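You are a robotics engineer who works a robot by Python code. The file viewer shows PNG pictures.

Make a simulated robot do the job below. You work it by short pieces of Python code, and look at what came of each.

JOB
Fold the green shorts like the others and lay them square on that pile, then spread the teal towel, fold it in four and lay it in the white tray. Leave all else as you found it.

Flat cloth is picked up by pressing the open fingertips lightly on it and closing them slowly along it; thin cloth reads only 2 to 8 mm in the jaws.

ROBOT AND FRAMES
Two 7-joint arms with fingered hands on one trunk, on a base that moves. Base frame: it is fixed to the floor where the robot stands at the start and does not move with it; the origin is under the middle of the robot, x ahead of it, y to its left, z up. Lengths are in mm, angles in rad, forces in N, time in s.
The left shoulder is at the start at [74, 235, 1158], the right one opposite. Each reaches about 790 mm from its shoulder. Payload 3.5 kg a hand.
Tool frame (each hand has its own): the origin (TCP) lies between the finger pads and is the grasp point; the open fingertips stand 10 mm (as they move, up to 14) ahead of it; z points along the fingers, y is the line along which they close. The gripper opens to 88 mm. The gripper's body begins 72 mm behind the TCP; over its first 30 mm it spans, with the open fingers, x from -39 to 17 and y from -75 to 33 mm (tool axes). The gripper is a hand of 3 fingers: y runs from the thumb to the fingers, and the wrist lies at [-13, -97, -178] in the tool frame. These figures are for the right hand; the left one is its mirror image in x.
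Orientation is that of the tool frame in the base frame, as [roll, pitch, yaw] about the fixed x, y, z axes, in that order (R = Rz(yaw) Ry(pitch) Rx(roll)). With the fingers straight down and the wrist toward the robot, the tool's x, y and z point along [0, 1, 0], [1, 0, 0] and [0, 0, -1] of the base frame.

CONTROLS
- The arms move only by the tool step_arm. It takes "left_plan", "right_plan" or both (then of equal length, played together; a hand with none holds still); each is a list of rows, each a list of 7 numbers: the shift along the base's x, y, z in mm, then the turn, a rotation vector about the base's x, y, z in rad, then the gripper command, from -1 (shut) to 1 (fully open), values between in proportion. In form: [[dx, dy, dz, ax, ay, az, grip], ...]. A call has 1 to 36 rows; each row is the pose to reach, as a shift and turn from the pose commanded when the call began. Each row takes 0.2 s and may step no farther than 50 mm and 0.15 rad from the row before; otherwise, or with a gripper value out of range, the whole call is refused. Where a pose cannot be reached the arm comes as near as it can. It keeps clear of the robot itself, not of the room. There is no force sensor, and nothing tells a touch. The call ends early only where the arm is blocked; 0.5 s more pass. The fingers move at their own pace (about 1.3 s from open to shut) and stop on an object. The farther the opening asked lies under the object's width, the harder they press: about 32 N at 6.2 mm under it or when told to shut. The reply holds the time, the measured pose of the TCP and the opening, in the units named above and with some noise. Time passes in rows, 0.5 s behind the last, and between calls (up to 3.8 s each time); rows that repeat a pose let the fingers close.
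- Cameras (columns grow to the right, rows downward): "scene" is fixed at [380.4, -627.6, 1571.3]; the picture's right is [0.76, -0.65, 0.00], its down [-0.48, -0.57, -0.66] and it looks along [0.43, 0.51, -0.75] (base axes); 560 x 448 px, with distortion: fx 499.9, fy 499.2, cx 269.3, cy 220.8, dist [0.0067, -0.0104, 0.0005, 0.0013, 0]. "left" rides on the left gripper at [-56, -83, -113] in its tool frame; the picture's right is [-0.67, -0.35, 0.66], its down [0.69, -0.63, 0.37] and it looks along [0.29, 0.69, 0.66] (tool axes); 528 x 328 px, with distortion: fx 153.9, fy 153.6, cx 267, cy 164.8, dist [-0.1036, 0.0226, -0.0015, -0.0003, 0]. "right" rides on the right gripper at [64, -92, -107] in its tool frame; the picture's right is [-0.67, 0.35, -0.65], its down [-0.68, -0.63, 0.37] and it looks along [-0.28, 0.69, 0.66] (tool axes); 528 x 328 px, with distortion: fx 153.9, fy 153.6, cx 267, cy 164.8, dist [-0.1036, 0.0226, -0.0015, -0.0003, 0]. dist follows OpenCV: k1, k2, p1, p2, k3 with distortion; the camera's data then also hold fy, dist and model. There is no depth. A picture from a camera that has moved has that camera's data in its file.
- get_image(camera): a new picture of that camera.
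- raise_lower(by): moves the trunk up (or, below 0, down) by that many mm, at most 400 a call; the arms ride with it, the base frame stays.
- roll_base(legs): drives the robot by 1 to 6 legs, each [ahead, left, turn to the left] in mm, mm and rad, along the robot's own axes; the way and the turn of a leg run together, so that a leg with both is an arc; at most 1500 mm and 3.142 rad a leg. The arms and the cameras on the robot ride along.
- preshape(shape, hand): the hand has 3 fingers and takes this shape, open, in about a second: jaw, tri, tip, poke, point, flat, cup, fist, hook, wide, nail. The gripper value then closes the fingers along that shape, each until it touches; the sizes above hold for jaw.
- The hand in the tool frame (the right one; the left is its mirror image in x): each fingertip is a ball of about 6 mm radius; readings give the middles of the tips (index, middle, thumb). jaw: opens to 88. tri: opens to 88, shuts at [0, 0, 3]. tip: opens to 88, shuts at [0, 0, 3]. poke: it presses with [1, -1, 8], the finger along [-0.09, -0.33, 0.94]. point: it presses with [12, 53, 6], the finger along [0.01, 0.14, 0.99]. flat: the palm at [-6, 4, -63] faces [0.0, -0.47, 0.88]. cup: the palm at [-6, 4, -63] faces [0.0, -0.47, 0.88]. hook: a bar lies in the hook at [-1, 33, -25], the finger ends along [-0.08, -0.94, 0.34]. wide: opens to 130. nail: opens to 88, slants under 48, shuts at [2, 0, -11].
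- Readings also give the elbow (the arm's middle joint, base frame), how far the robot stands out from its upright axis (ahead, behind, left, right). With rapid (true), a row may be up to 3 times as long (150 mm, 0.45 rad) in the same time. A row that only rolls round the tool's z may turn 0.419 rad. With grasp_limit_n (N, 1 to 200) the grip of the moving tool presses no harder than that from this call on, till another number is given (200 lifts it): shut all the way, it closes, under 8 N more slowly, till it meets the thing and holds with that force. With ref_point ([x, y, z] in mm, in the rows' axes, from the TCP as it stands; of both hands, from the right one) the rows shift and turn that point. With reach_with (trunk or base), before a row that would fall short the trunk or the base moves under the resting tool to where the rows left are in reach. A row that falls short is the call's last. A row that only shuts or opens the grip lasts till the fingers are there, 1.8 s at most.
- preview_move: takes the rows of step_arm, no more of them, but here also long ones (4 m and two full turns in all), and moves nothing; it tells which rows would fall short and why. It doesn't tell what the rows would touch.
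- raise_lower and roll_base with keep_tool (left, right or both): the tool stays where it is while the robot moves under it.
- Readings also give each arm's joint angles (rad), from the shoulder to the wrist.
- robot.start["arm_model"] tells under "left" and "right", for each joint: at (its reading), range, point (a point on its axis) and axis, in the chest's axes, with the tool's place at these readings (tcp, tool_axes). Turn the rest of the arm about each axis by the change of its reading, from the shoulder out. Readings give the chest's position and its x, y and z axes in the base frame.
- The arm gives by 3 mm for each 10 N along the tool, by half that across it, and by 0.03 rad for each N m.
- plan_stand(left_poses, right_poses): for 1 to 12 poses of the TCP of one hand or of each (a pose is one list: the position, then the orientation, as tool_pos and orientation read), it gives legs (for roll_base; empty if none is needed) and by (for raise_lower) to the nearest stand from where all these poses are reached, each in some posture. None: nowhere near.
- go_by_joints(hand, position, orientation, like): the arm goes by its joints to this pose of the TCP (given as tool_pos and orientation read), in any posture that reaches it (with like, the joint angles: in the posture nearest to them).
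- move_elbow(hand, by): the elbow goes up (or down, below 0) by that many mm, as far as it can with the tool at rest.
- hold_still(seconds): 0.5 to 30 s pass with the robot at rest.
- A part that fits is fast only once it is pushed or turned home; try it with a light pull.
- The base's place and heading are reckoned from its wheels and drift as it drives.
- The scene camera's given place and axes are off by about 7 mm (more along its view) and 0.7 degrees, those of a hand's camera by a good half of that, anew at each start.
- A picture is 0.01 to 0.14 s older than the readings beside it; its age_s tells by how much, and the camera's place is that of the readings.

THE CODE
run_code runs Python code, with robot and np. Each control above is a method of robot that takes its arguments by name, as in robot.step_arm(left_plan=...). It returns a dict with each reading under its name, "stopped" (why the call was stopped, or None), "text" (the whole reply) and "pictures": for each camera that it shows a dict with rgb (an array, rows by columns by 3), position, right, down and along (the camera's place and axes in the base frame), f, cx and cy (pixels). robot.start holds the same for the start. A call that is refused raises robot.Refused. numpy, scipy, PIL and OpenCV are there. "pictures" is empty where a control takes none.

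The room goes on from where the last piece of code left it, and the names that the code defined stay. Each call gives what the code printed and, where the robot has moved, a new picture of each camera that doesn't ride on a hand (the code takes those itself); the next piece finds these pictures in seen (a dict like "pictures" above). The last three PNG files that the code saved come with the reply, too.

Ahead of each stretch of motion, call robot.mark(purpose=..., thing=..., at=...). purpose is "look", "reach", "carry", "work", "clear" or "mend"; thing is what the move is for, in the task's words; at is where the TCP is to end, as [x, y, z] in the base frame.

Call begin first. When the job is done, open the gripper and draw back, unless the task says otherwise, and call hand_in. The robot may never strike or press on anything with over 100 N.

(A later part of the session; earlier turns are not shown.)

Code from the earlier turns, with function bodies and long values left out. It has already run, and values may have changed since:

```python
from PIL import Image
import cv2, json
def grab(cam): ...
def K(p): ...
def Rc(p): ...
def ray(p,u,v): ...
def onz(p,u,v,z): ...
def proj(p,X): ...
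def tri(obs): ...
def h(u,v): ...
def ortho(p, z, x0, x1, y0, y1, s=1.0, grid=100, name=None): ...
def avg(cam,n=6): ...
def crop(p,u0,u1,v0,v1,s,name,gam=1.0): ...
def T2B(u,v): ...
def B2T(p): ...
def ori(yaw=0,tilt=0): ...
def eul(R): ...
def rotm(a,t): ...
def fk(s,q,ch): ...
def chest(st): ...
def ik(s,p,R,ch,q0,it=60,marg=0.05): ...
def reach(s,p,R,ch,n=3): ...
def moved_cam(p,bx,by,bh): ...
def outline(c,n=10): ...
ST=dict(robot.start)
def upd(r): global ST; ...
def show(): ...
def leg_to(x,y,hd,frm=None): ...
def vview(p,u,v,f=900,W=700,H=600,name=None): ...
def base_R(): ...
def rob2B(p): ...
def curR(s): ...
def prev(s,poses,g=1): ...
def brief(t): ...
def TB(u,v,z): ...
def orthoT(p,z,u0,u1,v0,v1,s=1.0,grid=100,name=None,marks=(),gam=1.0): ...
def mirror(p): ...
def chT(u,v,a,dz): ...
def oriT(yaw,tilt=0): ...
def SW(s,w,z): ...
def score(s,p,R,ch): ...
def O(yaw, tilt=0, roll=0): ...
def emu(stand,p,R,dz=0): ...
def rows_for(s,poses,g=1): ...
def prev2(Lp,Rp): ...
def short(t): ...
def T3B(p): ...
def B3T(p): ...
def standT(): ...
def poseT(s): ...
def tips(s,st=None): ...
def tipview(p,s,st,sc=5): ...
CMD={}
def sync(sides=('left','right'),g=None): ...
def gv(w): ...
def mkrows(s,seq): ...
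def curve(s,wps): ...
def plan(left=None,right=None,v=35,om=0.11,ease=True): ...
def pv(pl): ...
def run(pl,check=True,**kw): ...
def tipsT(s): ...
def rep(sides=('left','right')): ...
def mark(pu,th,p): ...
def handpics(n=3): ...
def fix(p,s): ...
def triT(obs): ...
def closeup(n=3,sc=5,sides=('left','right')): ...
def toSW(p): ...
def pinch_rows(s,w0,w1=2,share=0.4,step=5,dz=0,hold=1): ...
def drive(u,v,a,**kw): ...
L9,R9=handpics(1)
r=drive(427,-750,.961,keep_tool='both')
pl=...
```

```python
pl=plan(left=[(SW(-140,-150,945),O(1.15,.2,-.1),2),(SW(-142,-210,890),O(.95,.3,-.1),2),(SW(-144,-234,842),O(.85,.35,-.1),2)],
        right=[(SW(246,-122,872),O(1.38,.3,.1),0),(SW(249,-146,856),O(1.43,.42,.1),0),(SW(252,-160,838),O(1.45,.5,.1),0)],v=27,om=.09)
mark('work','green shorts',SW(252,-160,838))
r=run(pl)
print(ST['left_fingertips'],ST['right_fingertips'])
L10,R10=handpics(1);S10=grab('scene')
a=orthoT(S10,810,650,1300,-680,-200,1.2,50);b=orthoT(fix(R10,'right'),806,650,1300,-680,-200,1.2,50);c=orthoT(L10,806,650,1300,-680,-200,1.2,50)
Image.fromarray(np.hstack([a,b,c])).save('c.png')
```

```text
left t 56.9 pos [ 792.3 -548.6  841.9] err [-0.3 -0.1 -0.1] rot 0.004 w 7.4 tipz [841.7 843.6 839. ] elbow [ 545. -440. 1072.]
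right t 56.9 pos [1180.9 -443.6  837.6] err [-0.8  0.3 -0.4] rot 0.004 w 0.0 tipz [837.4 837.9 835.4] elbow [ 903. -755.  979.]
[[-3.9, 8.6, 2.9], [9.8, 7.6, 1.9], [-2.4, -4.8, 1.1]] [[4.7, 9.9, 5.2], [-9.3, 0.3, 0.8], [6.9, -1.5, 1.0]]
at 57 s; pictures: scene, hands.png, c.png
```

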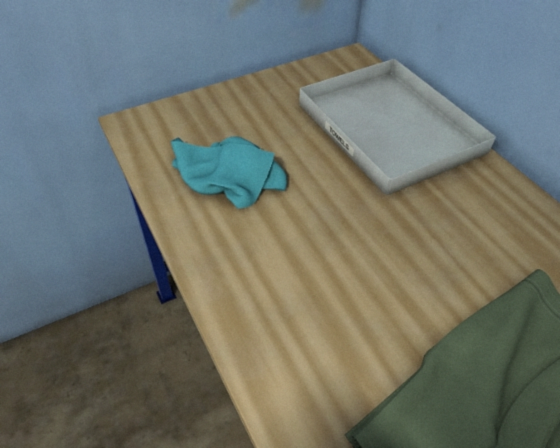

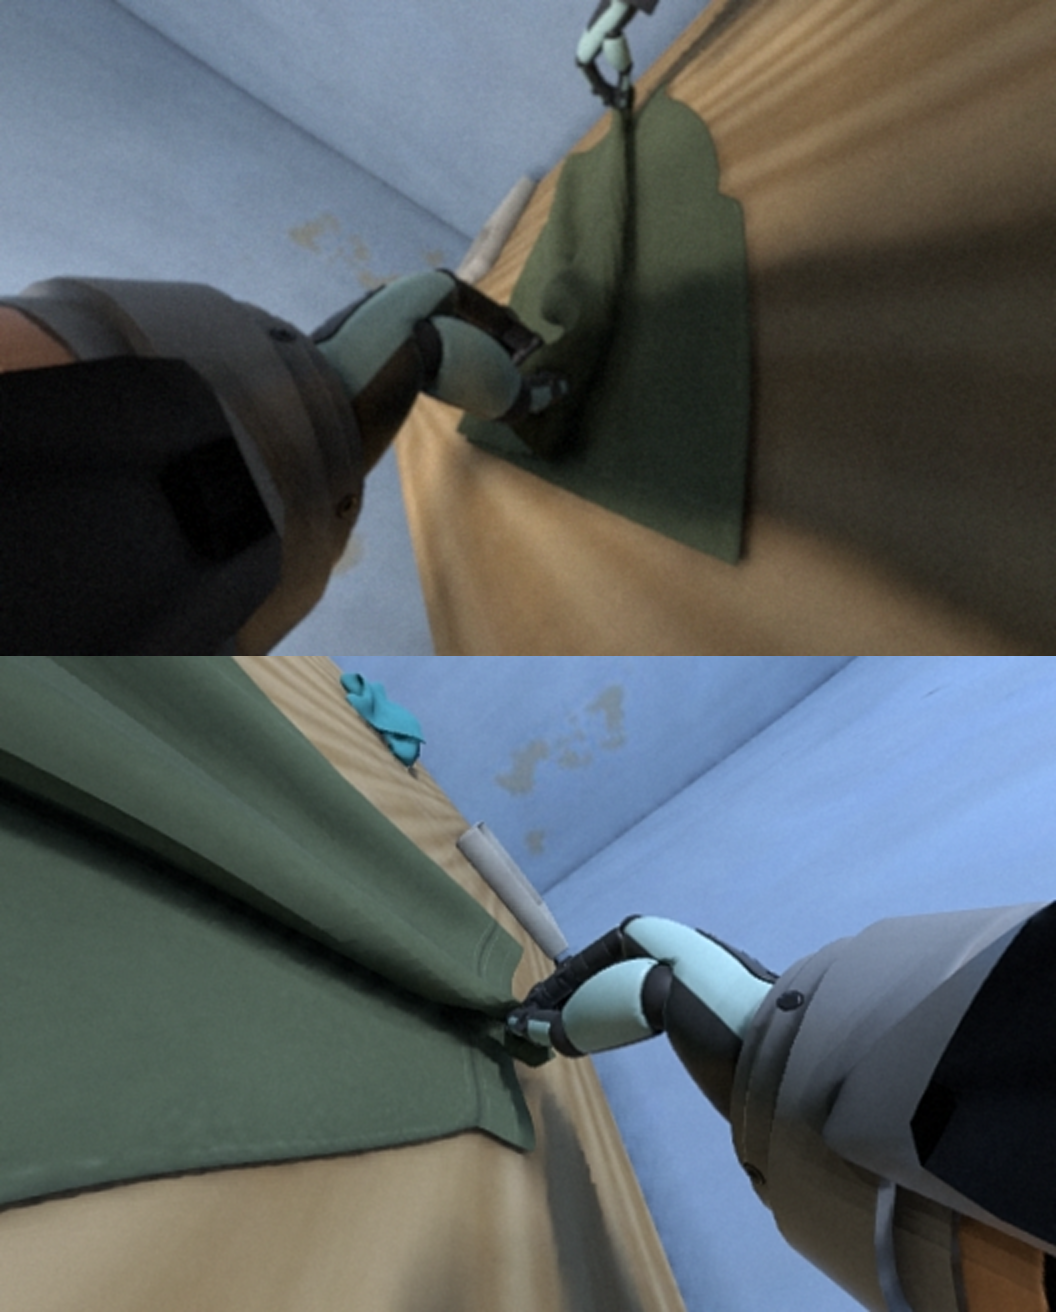

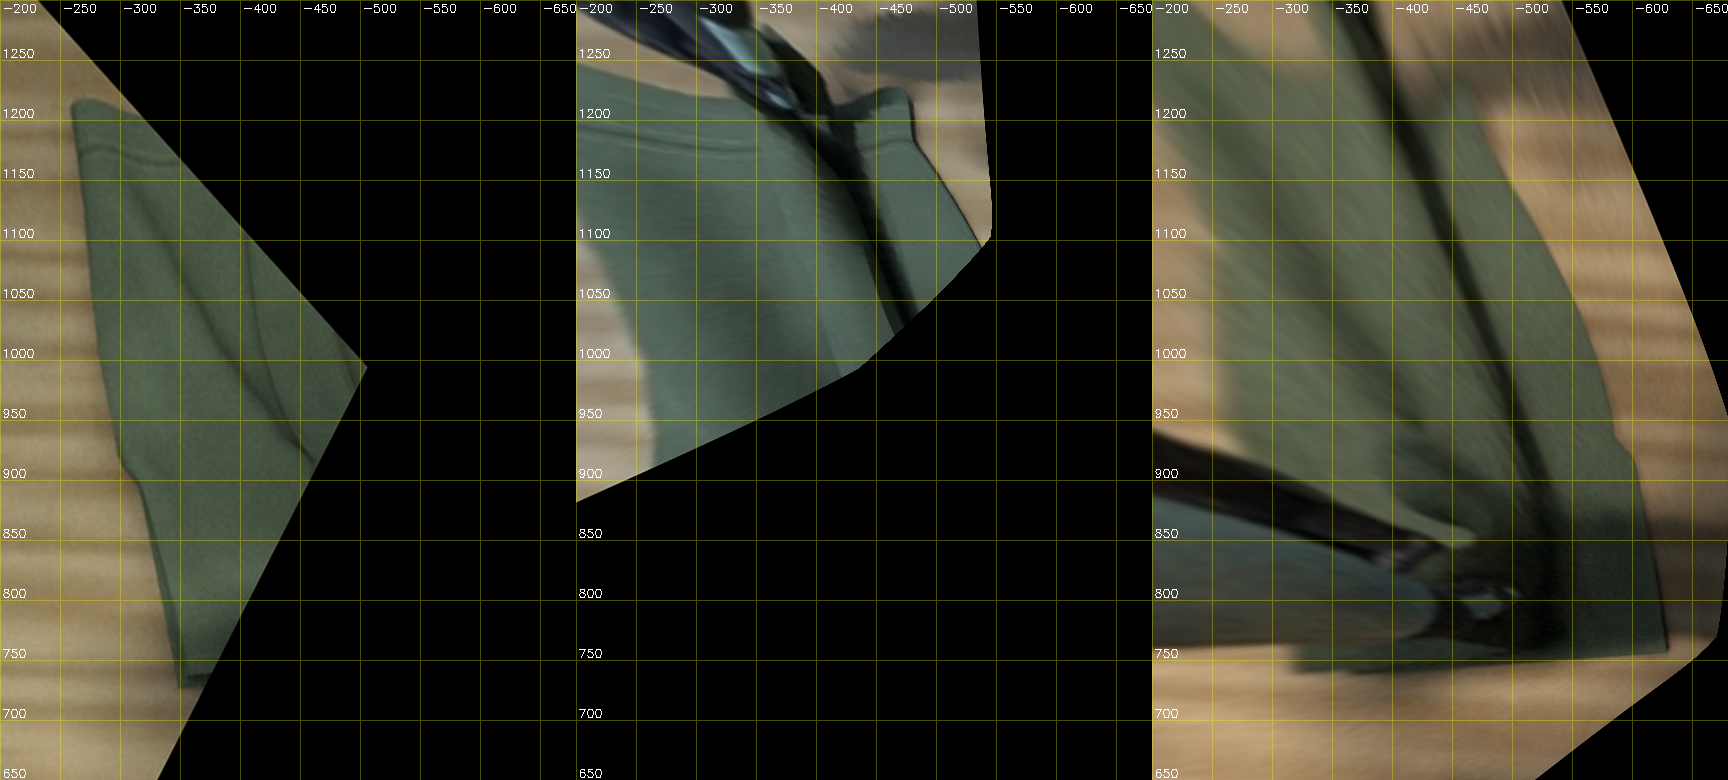

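```python
pl=plan(left=[(SW(-148,-241,829),O(.85,.3,-.1),2),(SW(-149,-243,827),O(.85,.22,-.08),22),(SW(-150,-246,830),O(.85,.15,-.06),44)],
        right=[(SW(250,-168,826),O(1.42,.42,.1),0),(SW(250,-170,826),O(1.4,.3,.1),22),(SW(250,-173,830),O(1.38,.2,.1),44)],v=12,om=.07)
mark('clear','green shorts',SW(250,-173,830))
r=run(pl)
L11,R11=handpics(2);S11=grab('scene')
a=orthoT(S11,810,650,1300,-680,-200,1.2,50);b=orthoT(fix(R11,'right'),808,650,1300,-680,-200,1.2,50);c=orthoT(L11,808,650,1300,-680,-200,1.2,50)
Image.fromarray(np.hstack([a,b,c])).save('c.png')
```

```text
left t 59.4 pos [ 787.5 -560.7  830.1] err [-0.2  0.2  0.1] rot 0.004 w 42.2 tipz [830.1 832.  823.5] elbow [ 531. -429. 1049.]
right t 59.4 pos [1179.  -457.8  830.1] err [-1.7 -0.8  0.1] rot 0.002 w 43.4 tipz [831.9 834.2 821.3] elbow [ 913. -756.  996.]
at 60 s; pictures: scene, hands.png, c.png
```

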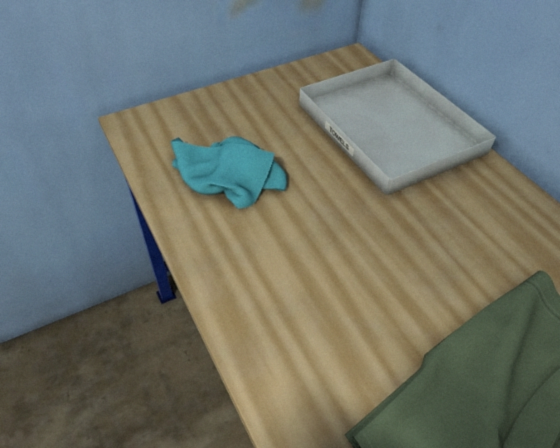

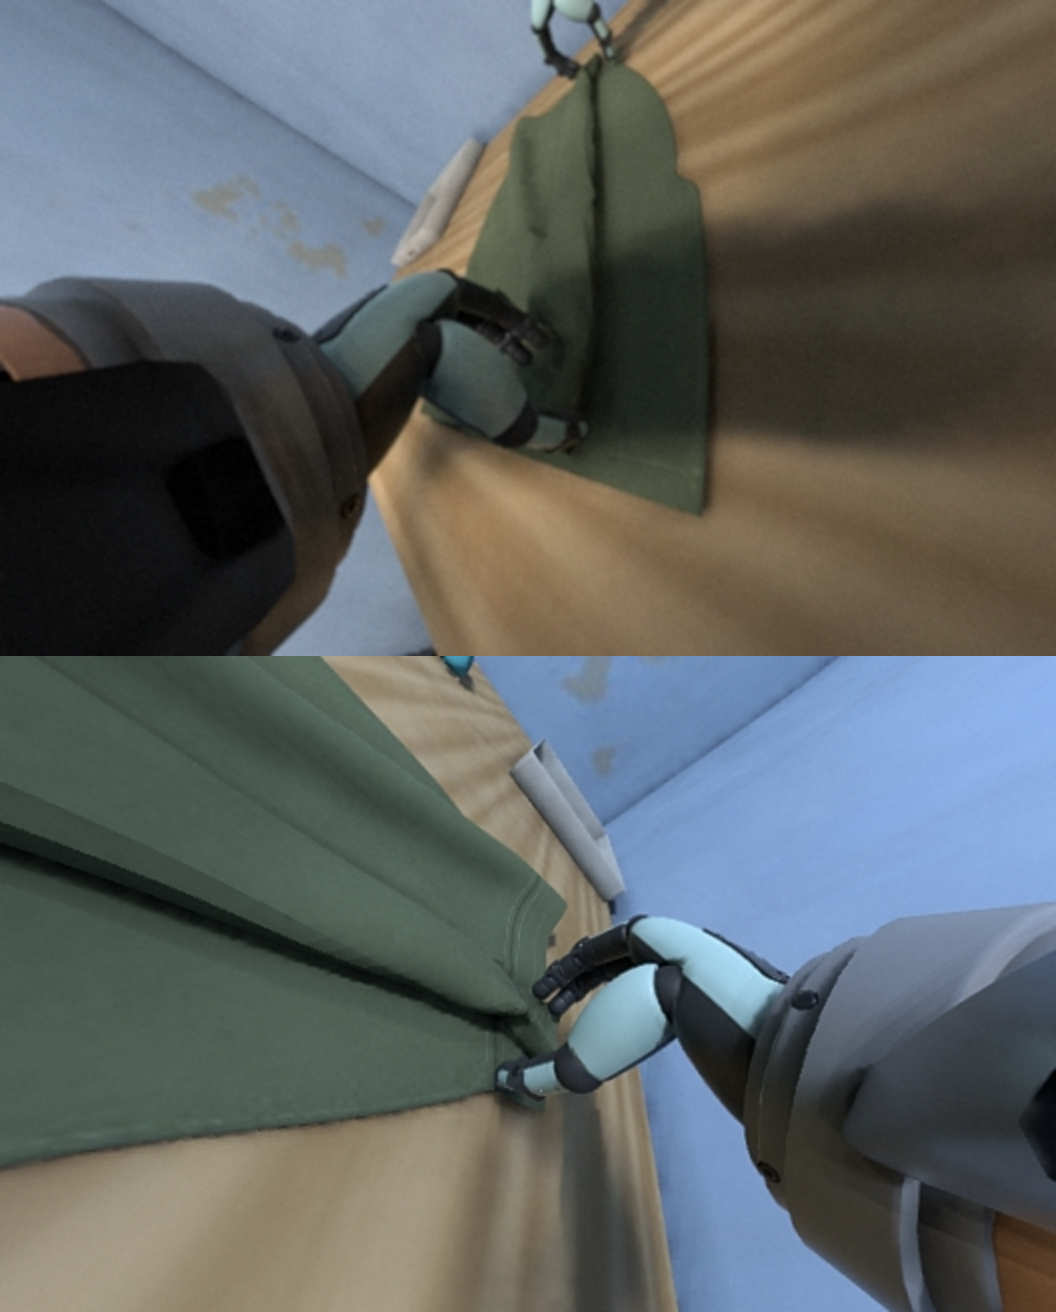

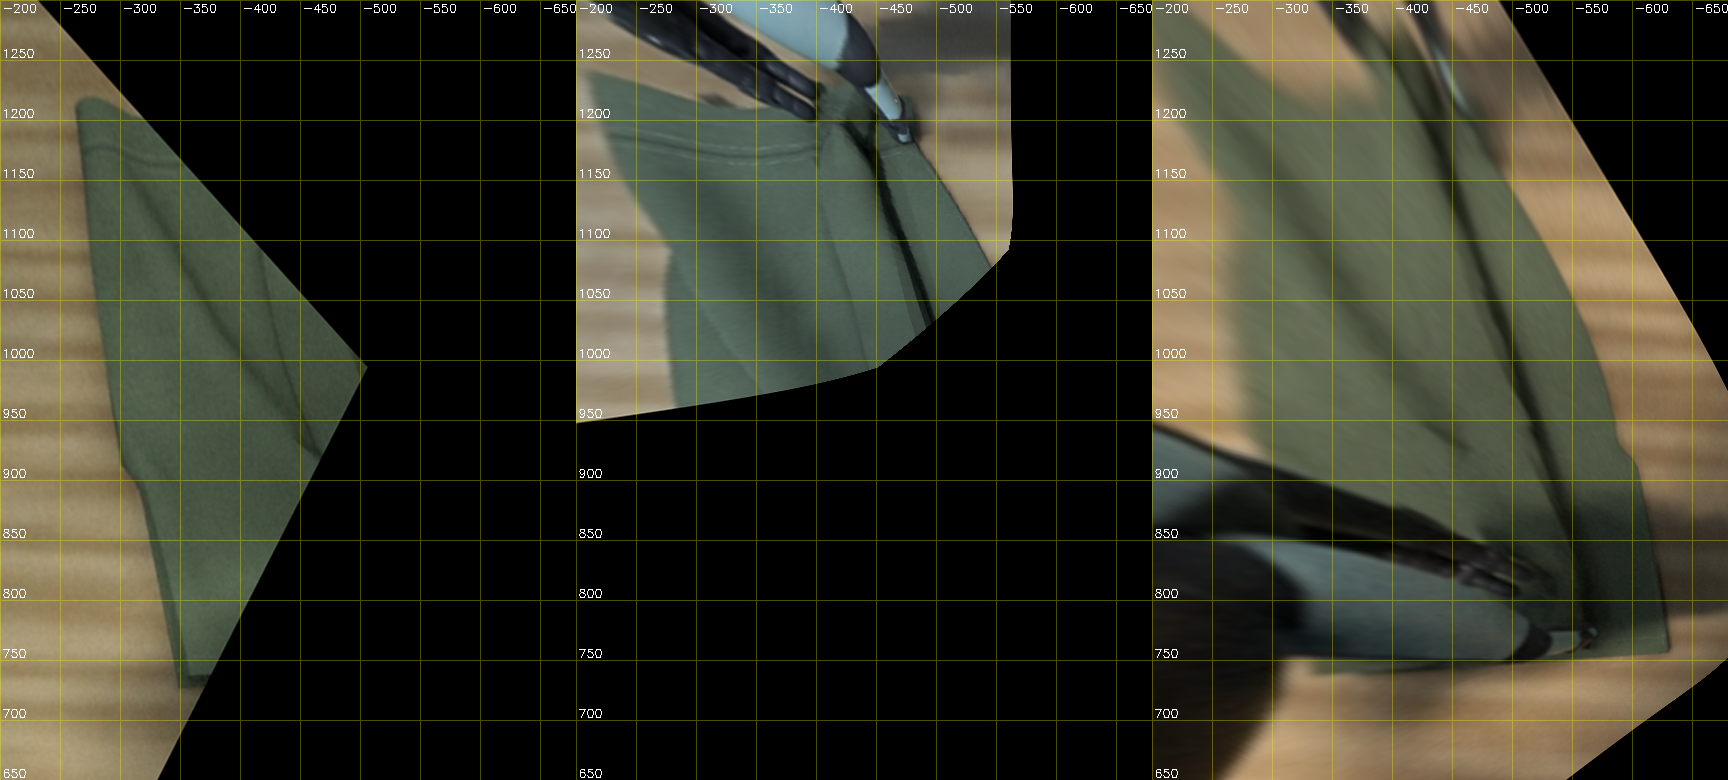

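```python
pl=plan(left=[([792,-552,865],O(.75,.1,-.04),55),([835,-490,895],O(.27,0.02,0),80)],
        right=[([1170,-455,868],O(1.2,.12,.08),55),([1075,-440,895],O(.27,0.02,0),80)],v=35,om=.13)
mark('mend','green shorts',[1075,-440,895])
r=run(pl)
def views(z,u0,u1,v0,v1,s=1.2,n=2,cams=('scene','right','left'),gam=.8,name='c.png',grid=50,marks=()):
    ps={c:fix(avg(c,n),c) for c in cams}
    Image.fromarray(np.hstack([orthoT(ps[c],z,u0,u1,v0,v1,s,grid,gam=gam,marks=marks) for c in cams])).save(name)
    hp=[cv2.resize(ps[c]['rgb'],None,fx=2,fy=2,interpolation=cv2.INTER_CUBIC) for c in('left','right') if c in ps]
    if hp:Image.fromarray((255*(np.vstack(hp)/255.)**gam).astype(np.uint8)).save('hands.png')
    return ps
V12=views(812,680,1280,-680,-230,1.3)
```

```text
left t 62.0 pos [ 835.2 -489.9  895.3] err [0.2 0.1 0.3] rot 0.004 w 81.3 tipz [892.5 892.1 892.6] elbow [ 492. -350. 1099.]
right t 62.0 pos [1073.8 -441.4  895.8] err [-1.2 -1.4  0.8] rot 0.002 w 78.7 tipz [894.5 894.2 892.4] elbow [ 860. -714.  951.]
at 62 s; pictures: scene, c.png, hands.png
```

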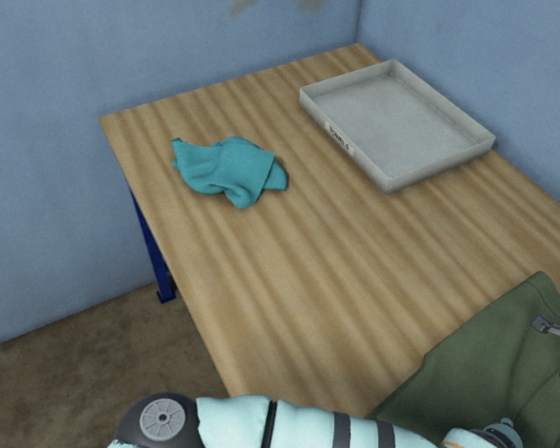

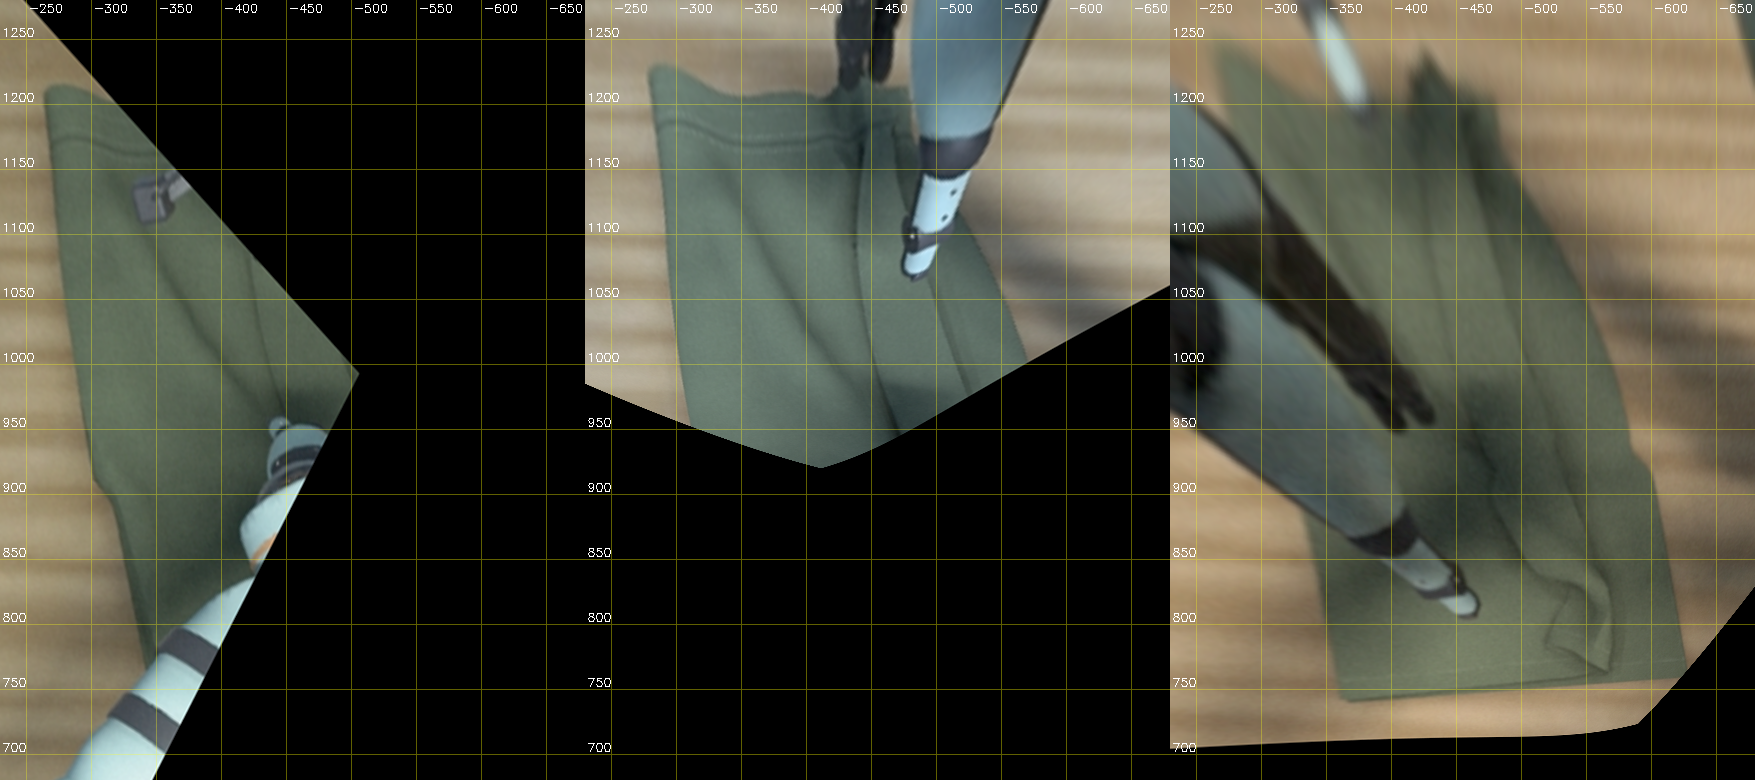

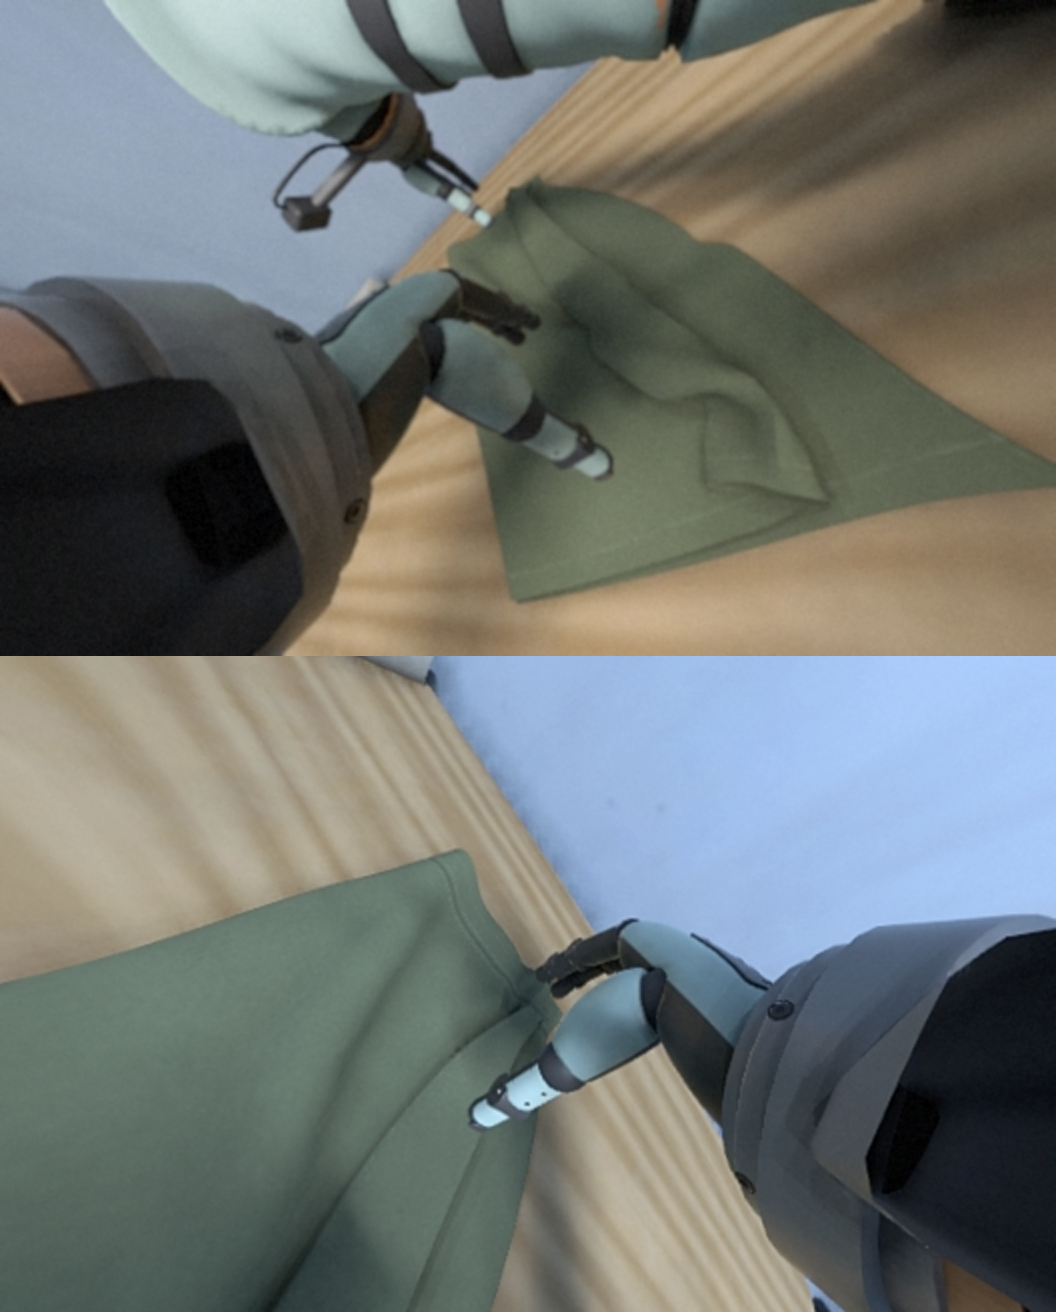

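```python
RL=O(.3,.015,-.06);RR=O(.14,.015,.06)
pl=plan(left=[([841,-515,832],RL,88)],right=[([1057,-454,832],RR,84)],v=30)
for z in(822,817.5,815.5):
    pl['left'].append((np.array([841,-515,z]),RL,88));pl['right'].append((np.array([1057,-454,z]),RR,84))
t=pv({'left':pl['left']+[(np.array([834,-610,814]),O(.17,.015,-.06),88)],'right':pl['right']+[(np.array([1067,-540,814]),O(.42,.015,.06),84)]});print(t)
if 'short' not in t:
    mark('mend','green shorts',[1057,-454,815])
    r=run(pl,check=False)
    print(ST['left_fingertips'],ST['right_fingertips'])
    closeup(2);handpics(1)
```

```text
every row is in reach
left t 64.5 pos [ 840.6 -515.2  815.8] err [-0.4 -0.2  0.3] rot 0.002 w 85.9 tipz [814.5 814.1 813.7] elbow [ 510. -388. 1059.]
right t 64.5 pos [1055.3 -454.7  816.1] err [-1.7 -0.7  0.6] rot 0.006 w 80.3 tipz [813.5 814.3 813.9] elbow [ 838. -725.  926.]
[[-5.3, 48.8, 1.7], [8.9, 50.5, 2.9], [0.7, -50.6, 1.5]] [[5.0, 47.8, 2.8], [-9.9, 47.9, 2.9], [0.1, -49.1, 1.7]]
at 65 s; pictures: scene, close.png, hands.png
```

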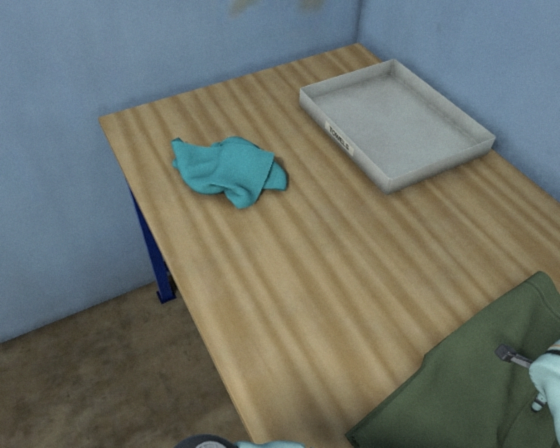

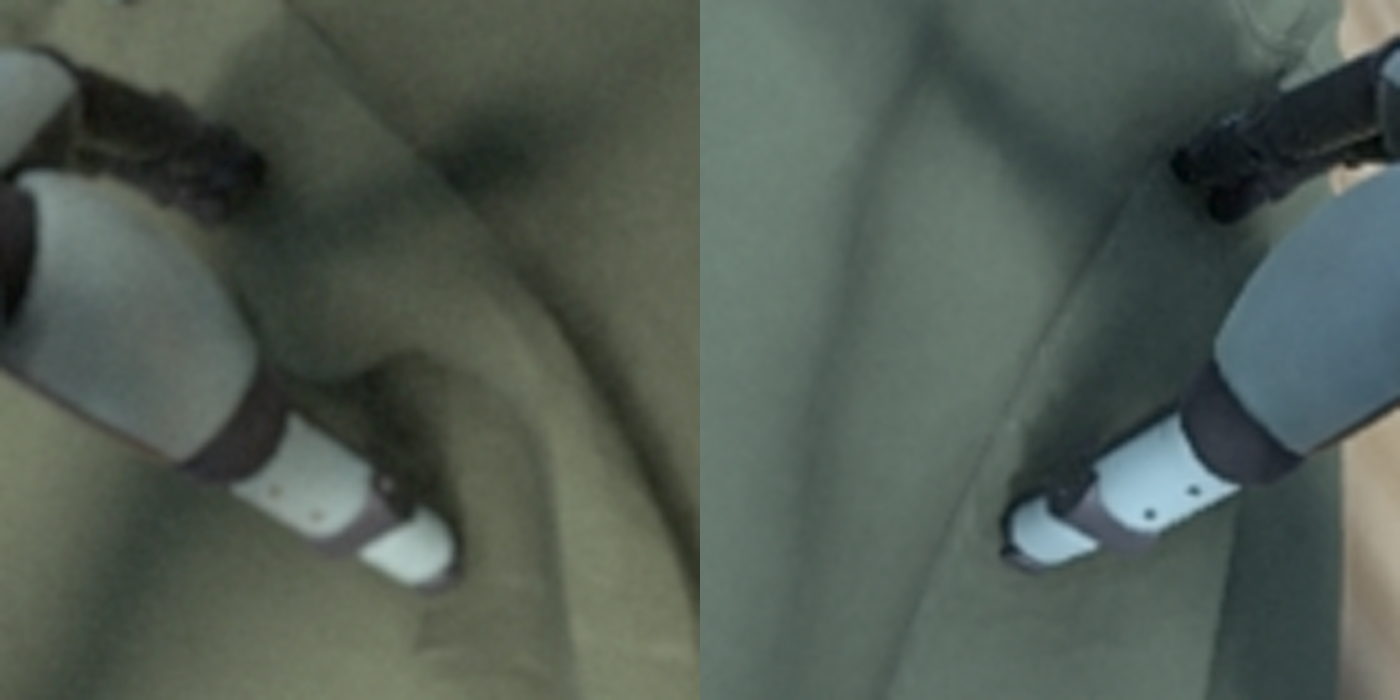

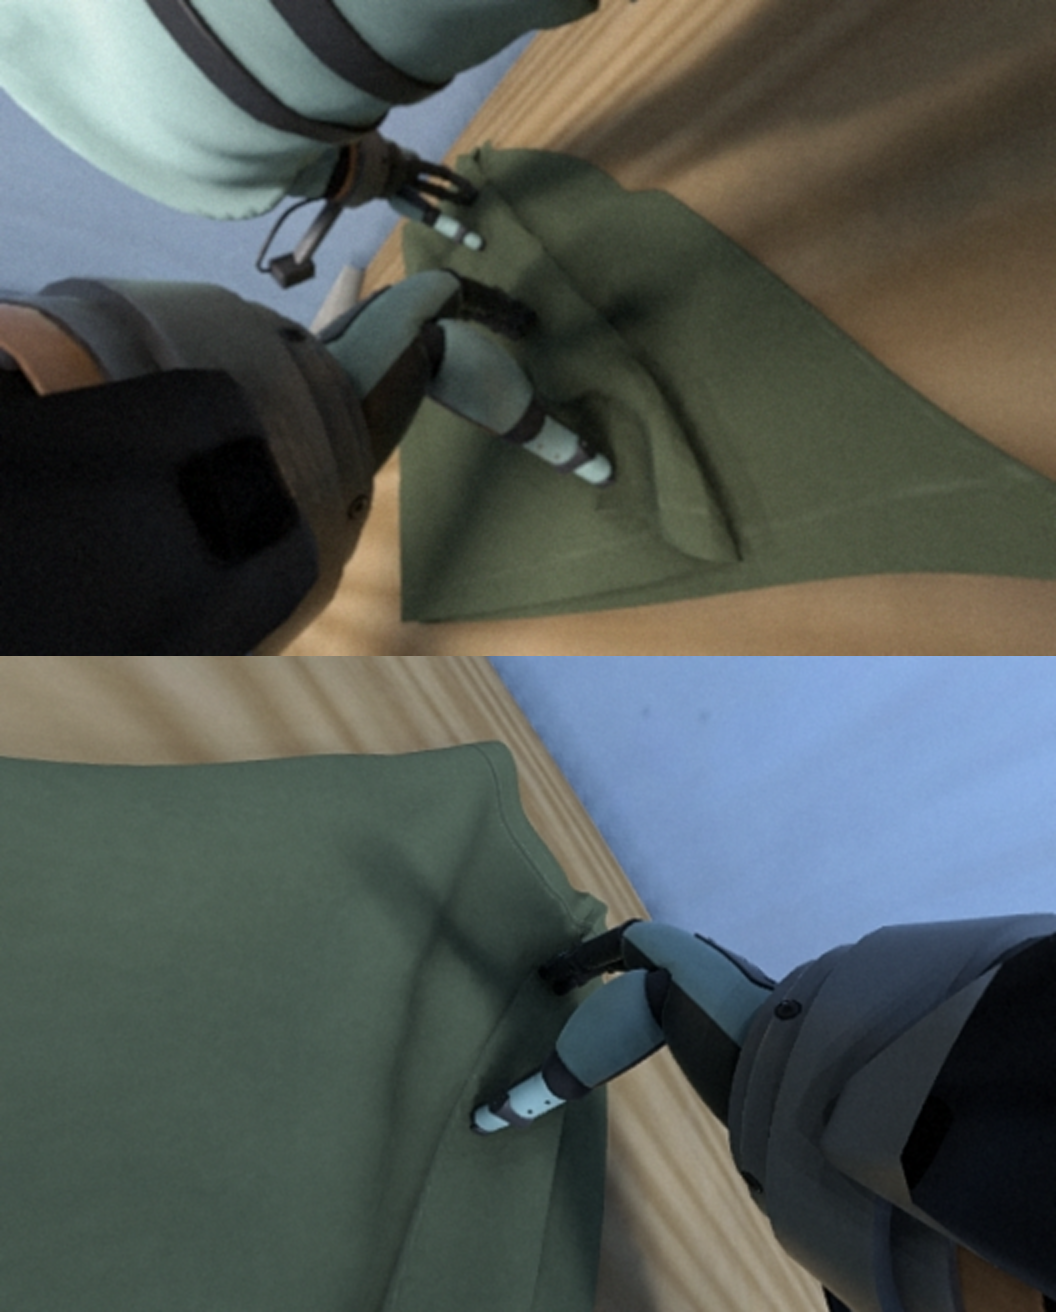

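```python
pl=plan(left=[([840,-522,814.2],O(.29,.015,-.06),88),([838,-562,814],O(.24,.015,-.06),88)],right=[([1058,-460,814.2],O(.16,.015,.06),84),([1062,-496,814],O(.28,.015,.06),84)],v=10)
mark('mend','green shorts',[1062,-496,814])
r=run(pl)
V13=views(812,680,1280,-680,-230,1.3,n=1)
```

```text
left t 66.5 pos [ 837.2 -561.6  814.4] err [-0.8  0.4  0.4] rot 0.005 w 79.4 tipz [812.5 812.8 812.2] elbow [ 520. -407. 1053.]
right t 66.5 pos [1060.3 -496.4  815.2] err [-1.7 -0.4  1.2] rot 0.003 w 76.5 tipz [812.8 813.5 811.7] elbow [ 848. -779.  914.]
at 68 s; pictures: scene, c.png, hands.png
```

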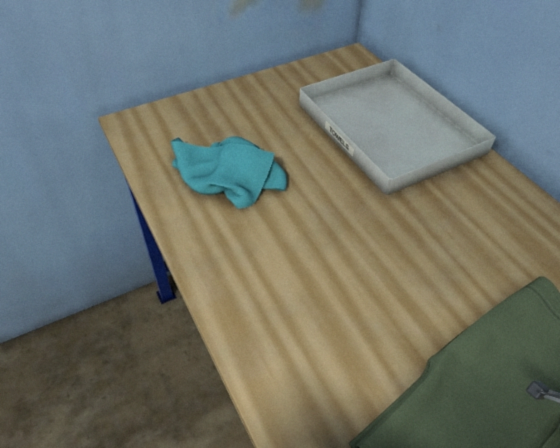

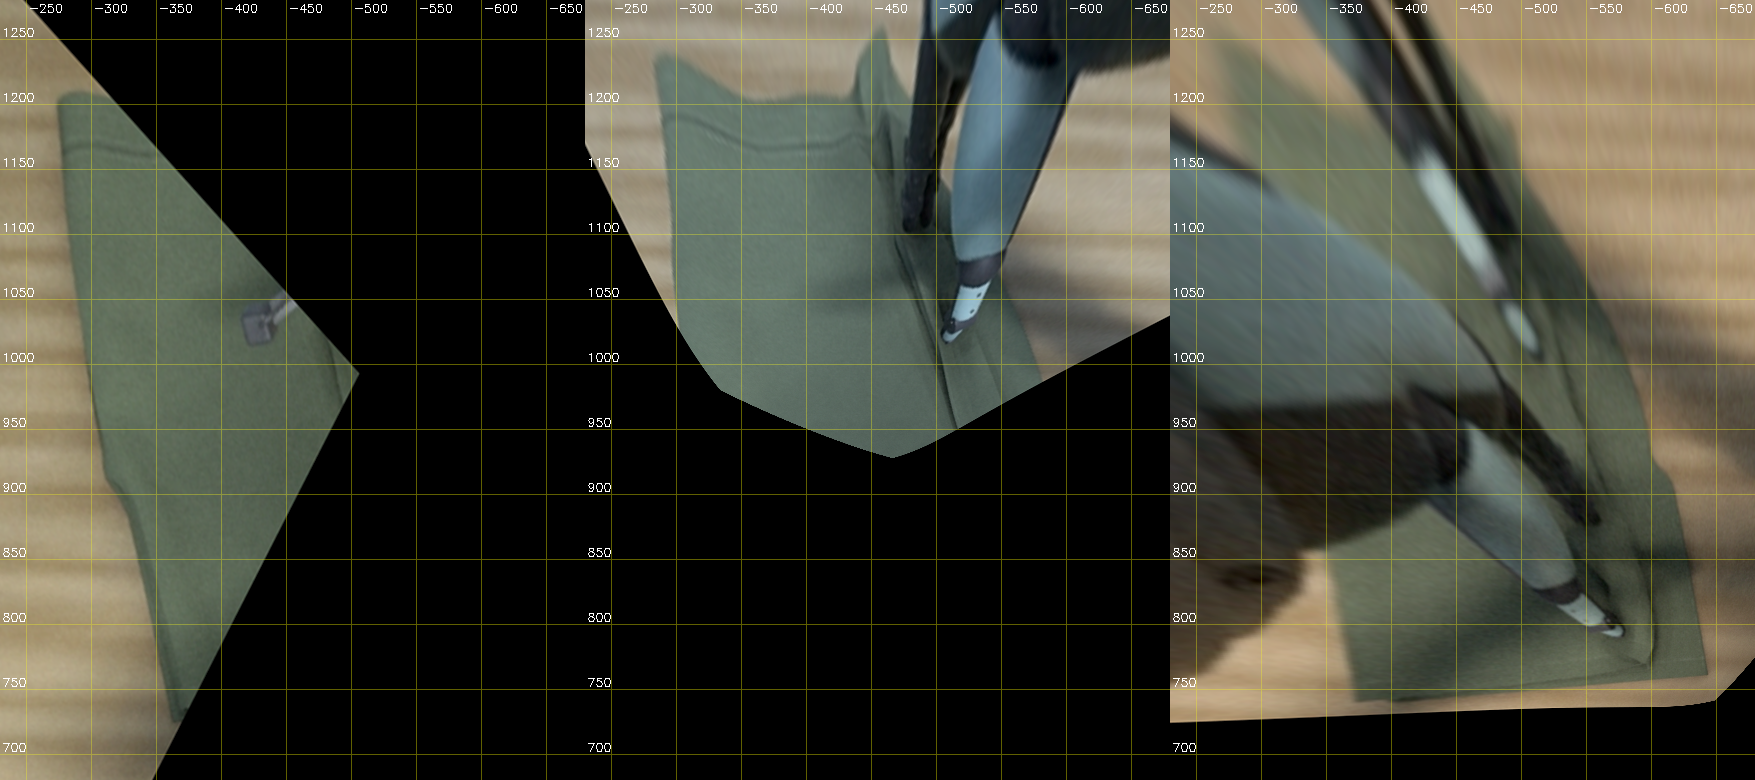

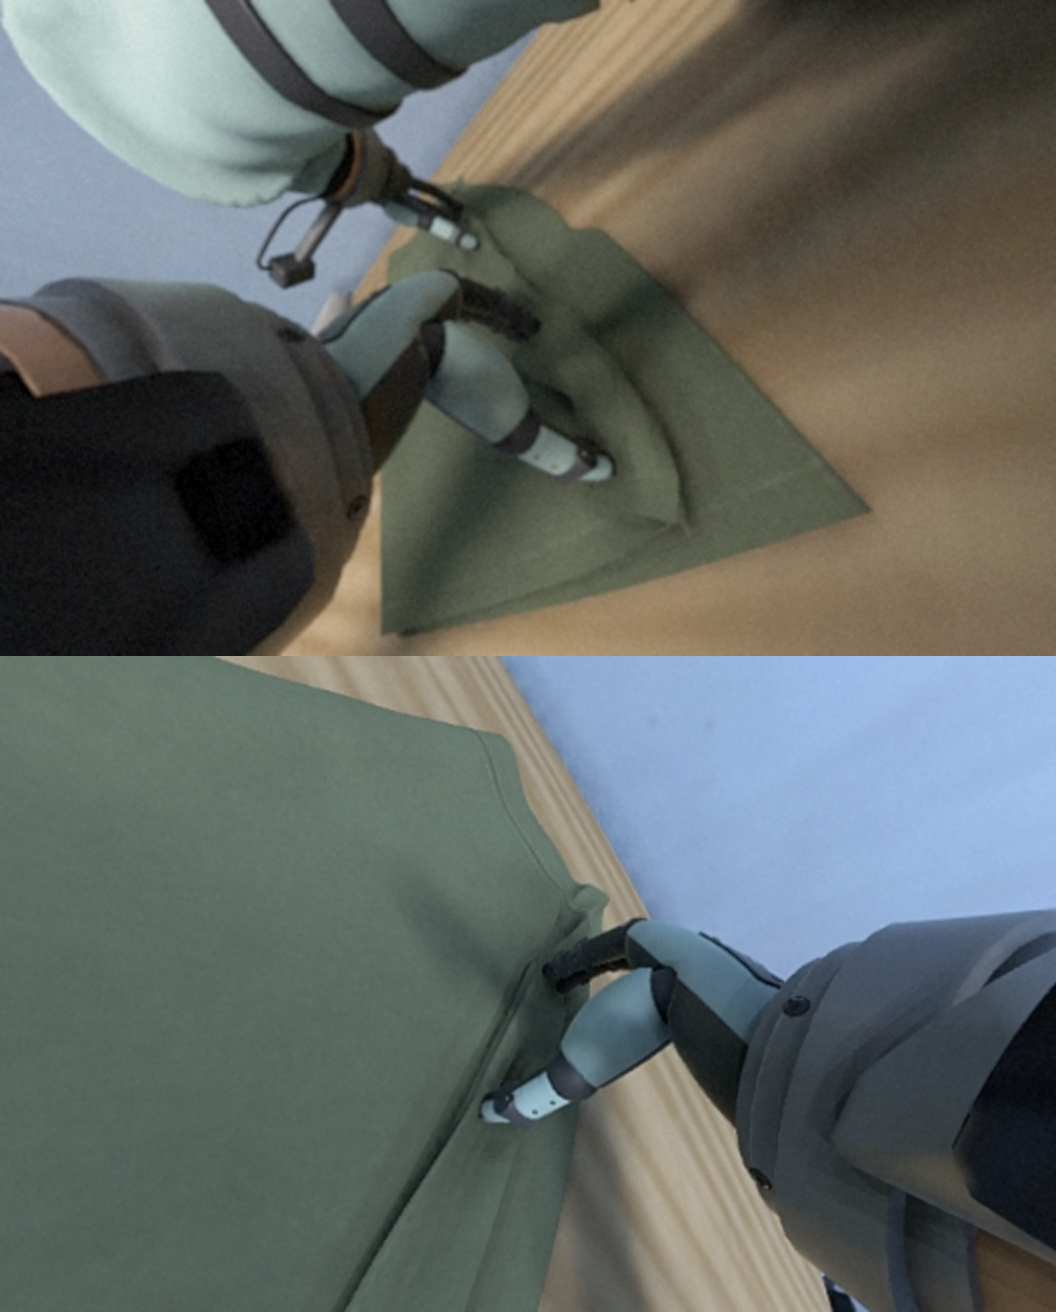

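```python
pl=plan(left=[([837,-572,814.6],O(.23,.015,-.06),88),([835,-618,814.3],O(.17,.015,-.06),88)],right=[([1063,-505,815],O(.3,.015,.06),84),([1068,-546,814.5],O(.42,.015,.06),84)],v=10)
mark('mend','green shorts',[1068,-546,814])
r=run(pl)
V14=views(812,680,1280,-720,-270,1.3,n=1)
```

```text
left t 71.1 pos [ 834.7 -617.7  814.5] err [-0.3  0.3  0.2] rot 0.006 w 86.1 tipz [812.6 813.1 812.4] elbow [ 535. -435. 1052.]
right t 71.1 pos [1067.  -547.4  815.2] err [-1.  -1.4  0.7] rot 0.006 w 84.0 tipz [812.7 813.6 812.3] elbow [ 853. -837.  911.]
at 71 s; pictures: scene, c.png, hands.png
```

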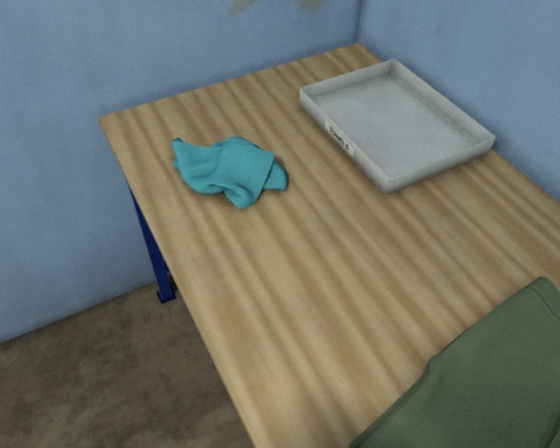

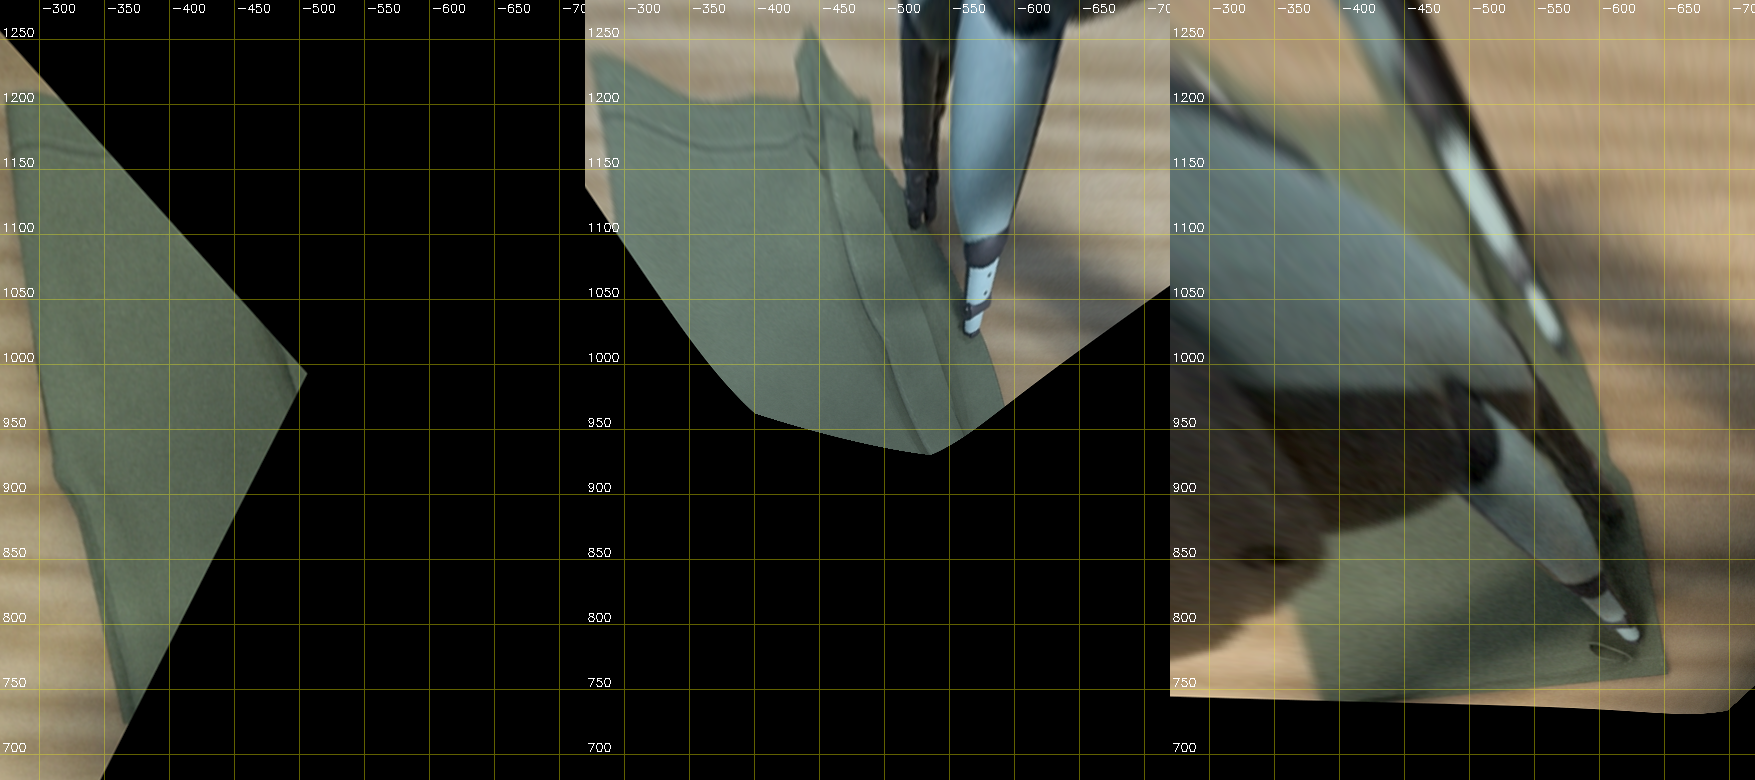

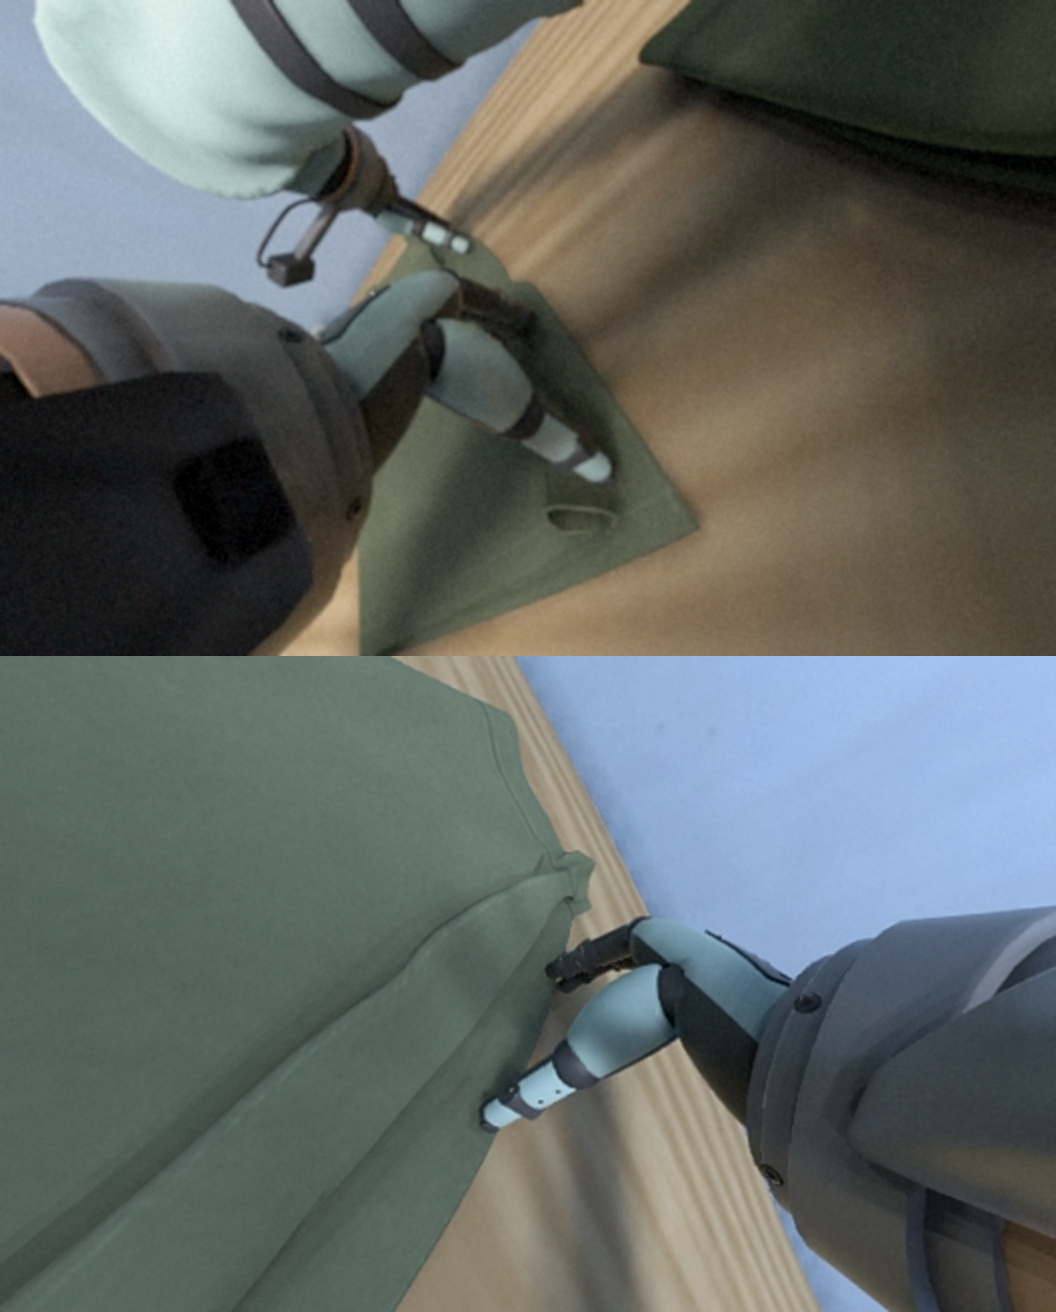

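```python
RL=O(.33,.038,.3);RR=O(.36,.026,.3)
pl=plan(left=[([838,-608,850],O(.2,.02,.03),88),([850,-560,860],O(.3,.03,.22),88),([852,-542,850],RL,88)],right=[([1070,-535,850],O(.4,.02,.1),88),([1088,-465,860],O(.37,.02,.25),88),([1092,-445,850],RR,88)],v=30)
mark('mend','green shorts',[1092,-445,850])
r=run(pl)
V15=views(812,700,1280,-700,-370,2,n=3,cams=('right','left'),grid=25,marks=list(tipsT('left'))+list(tipsT('right')))
```

```text
left t 72.8 pos [ 851.8 -542.   850.3] err [-0.2  0.   0.3] rot 0.003 w 83.2 tipz [851.9 846.5 846.8] elbow [ 494. -362. 1070.]
right t 72.8 pos [1090.8 -445.7  850.6] err [-1.2 -0.7  0.6] rot 0.005 w 83.0 tipz [847.9 851.8 848.4] elbow [ 870. -705.  967.]
at 73 s; pictures: scene, c.png, hands.png
```

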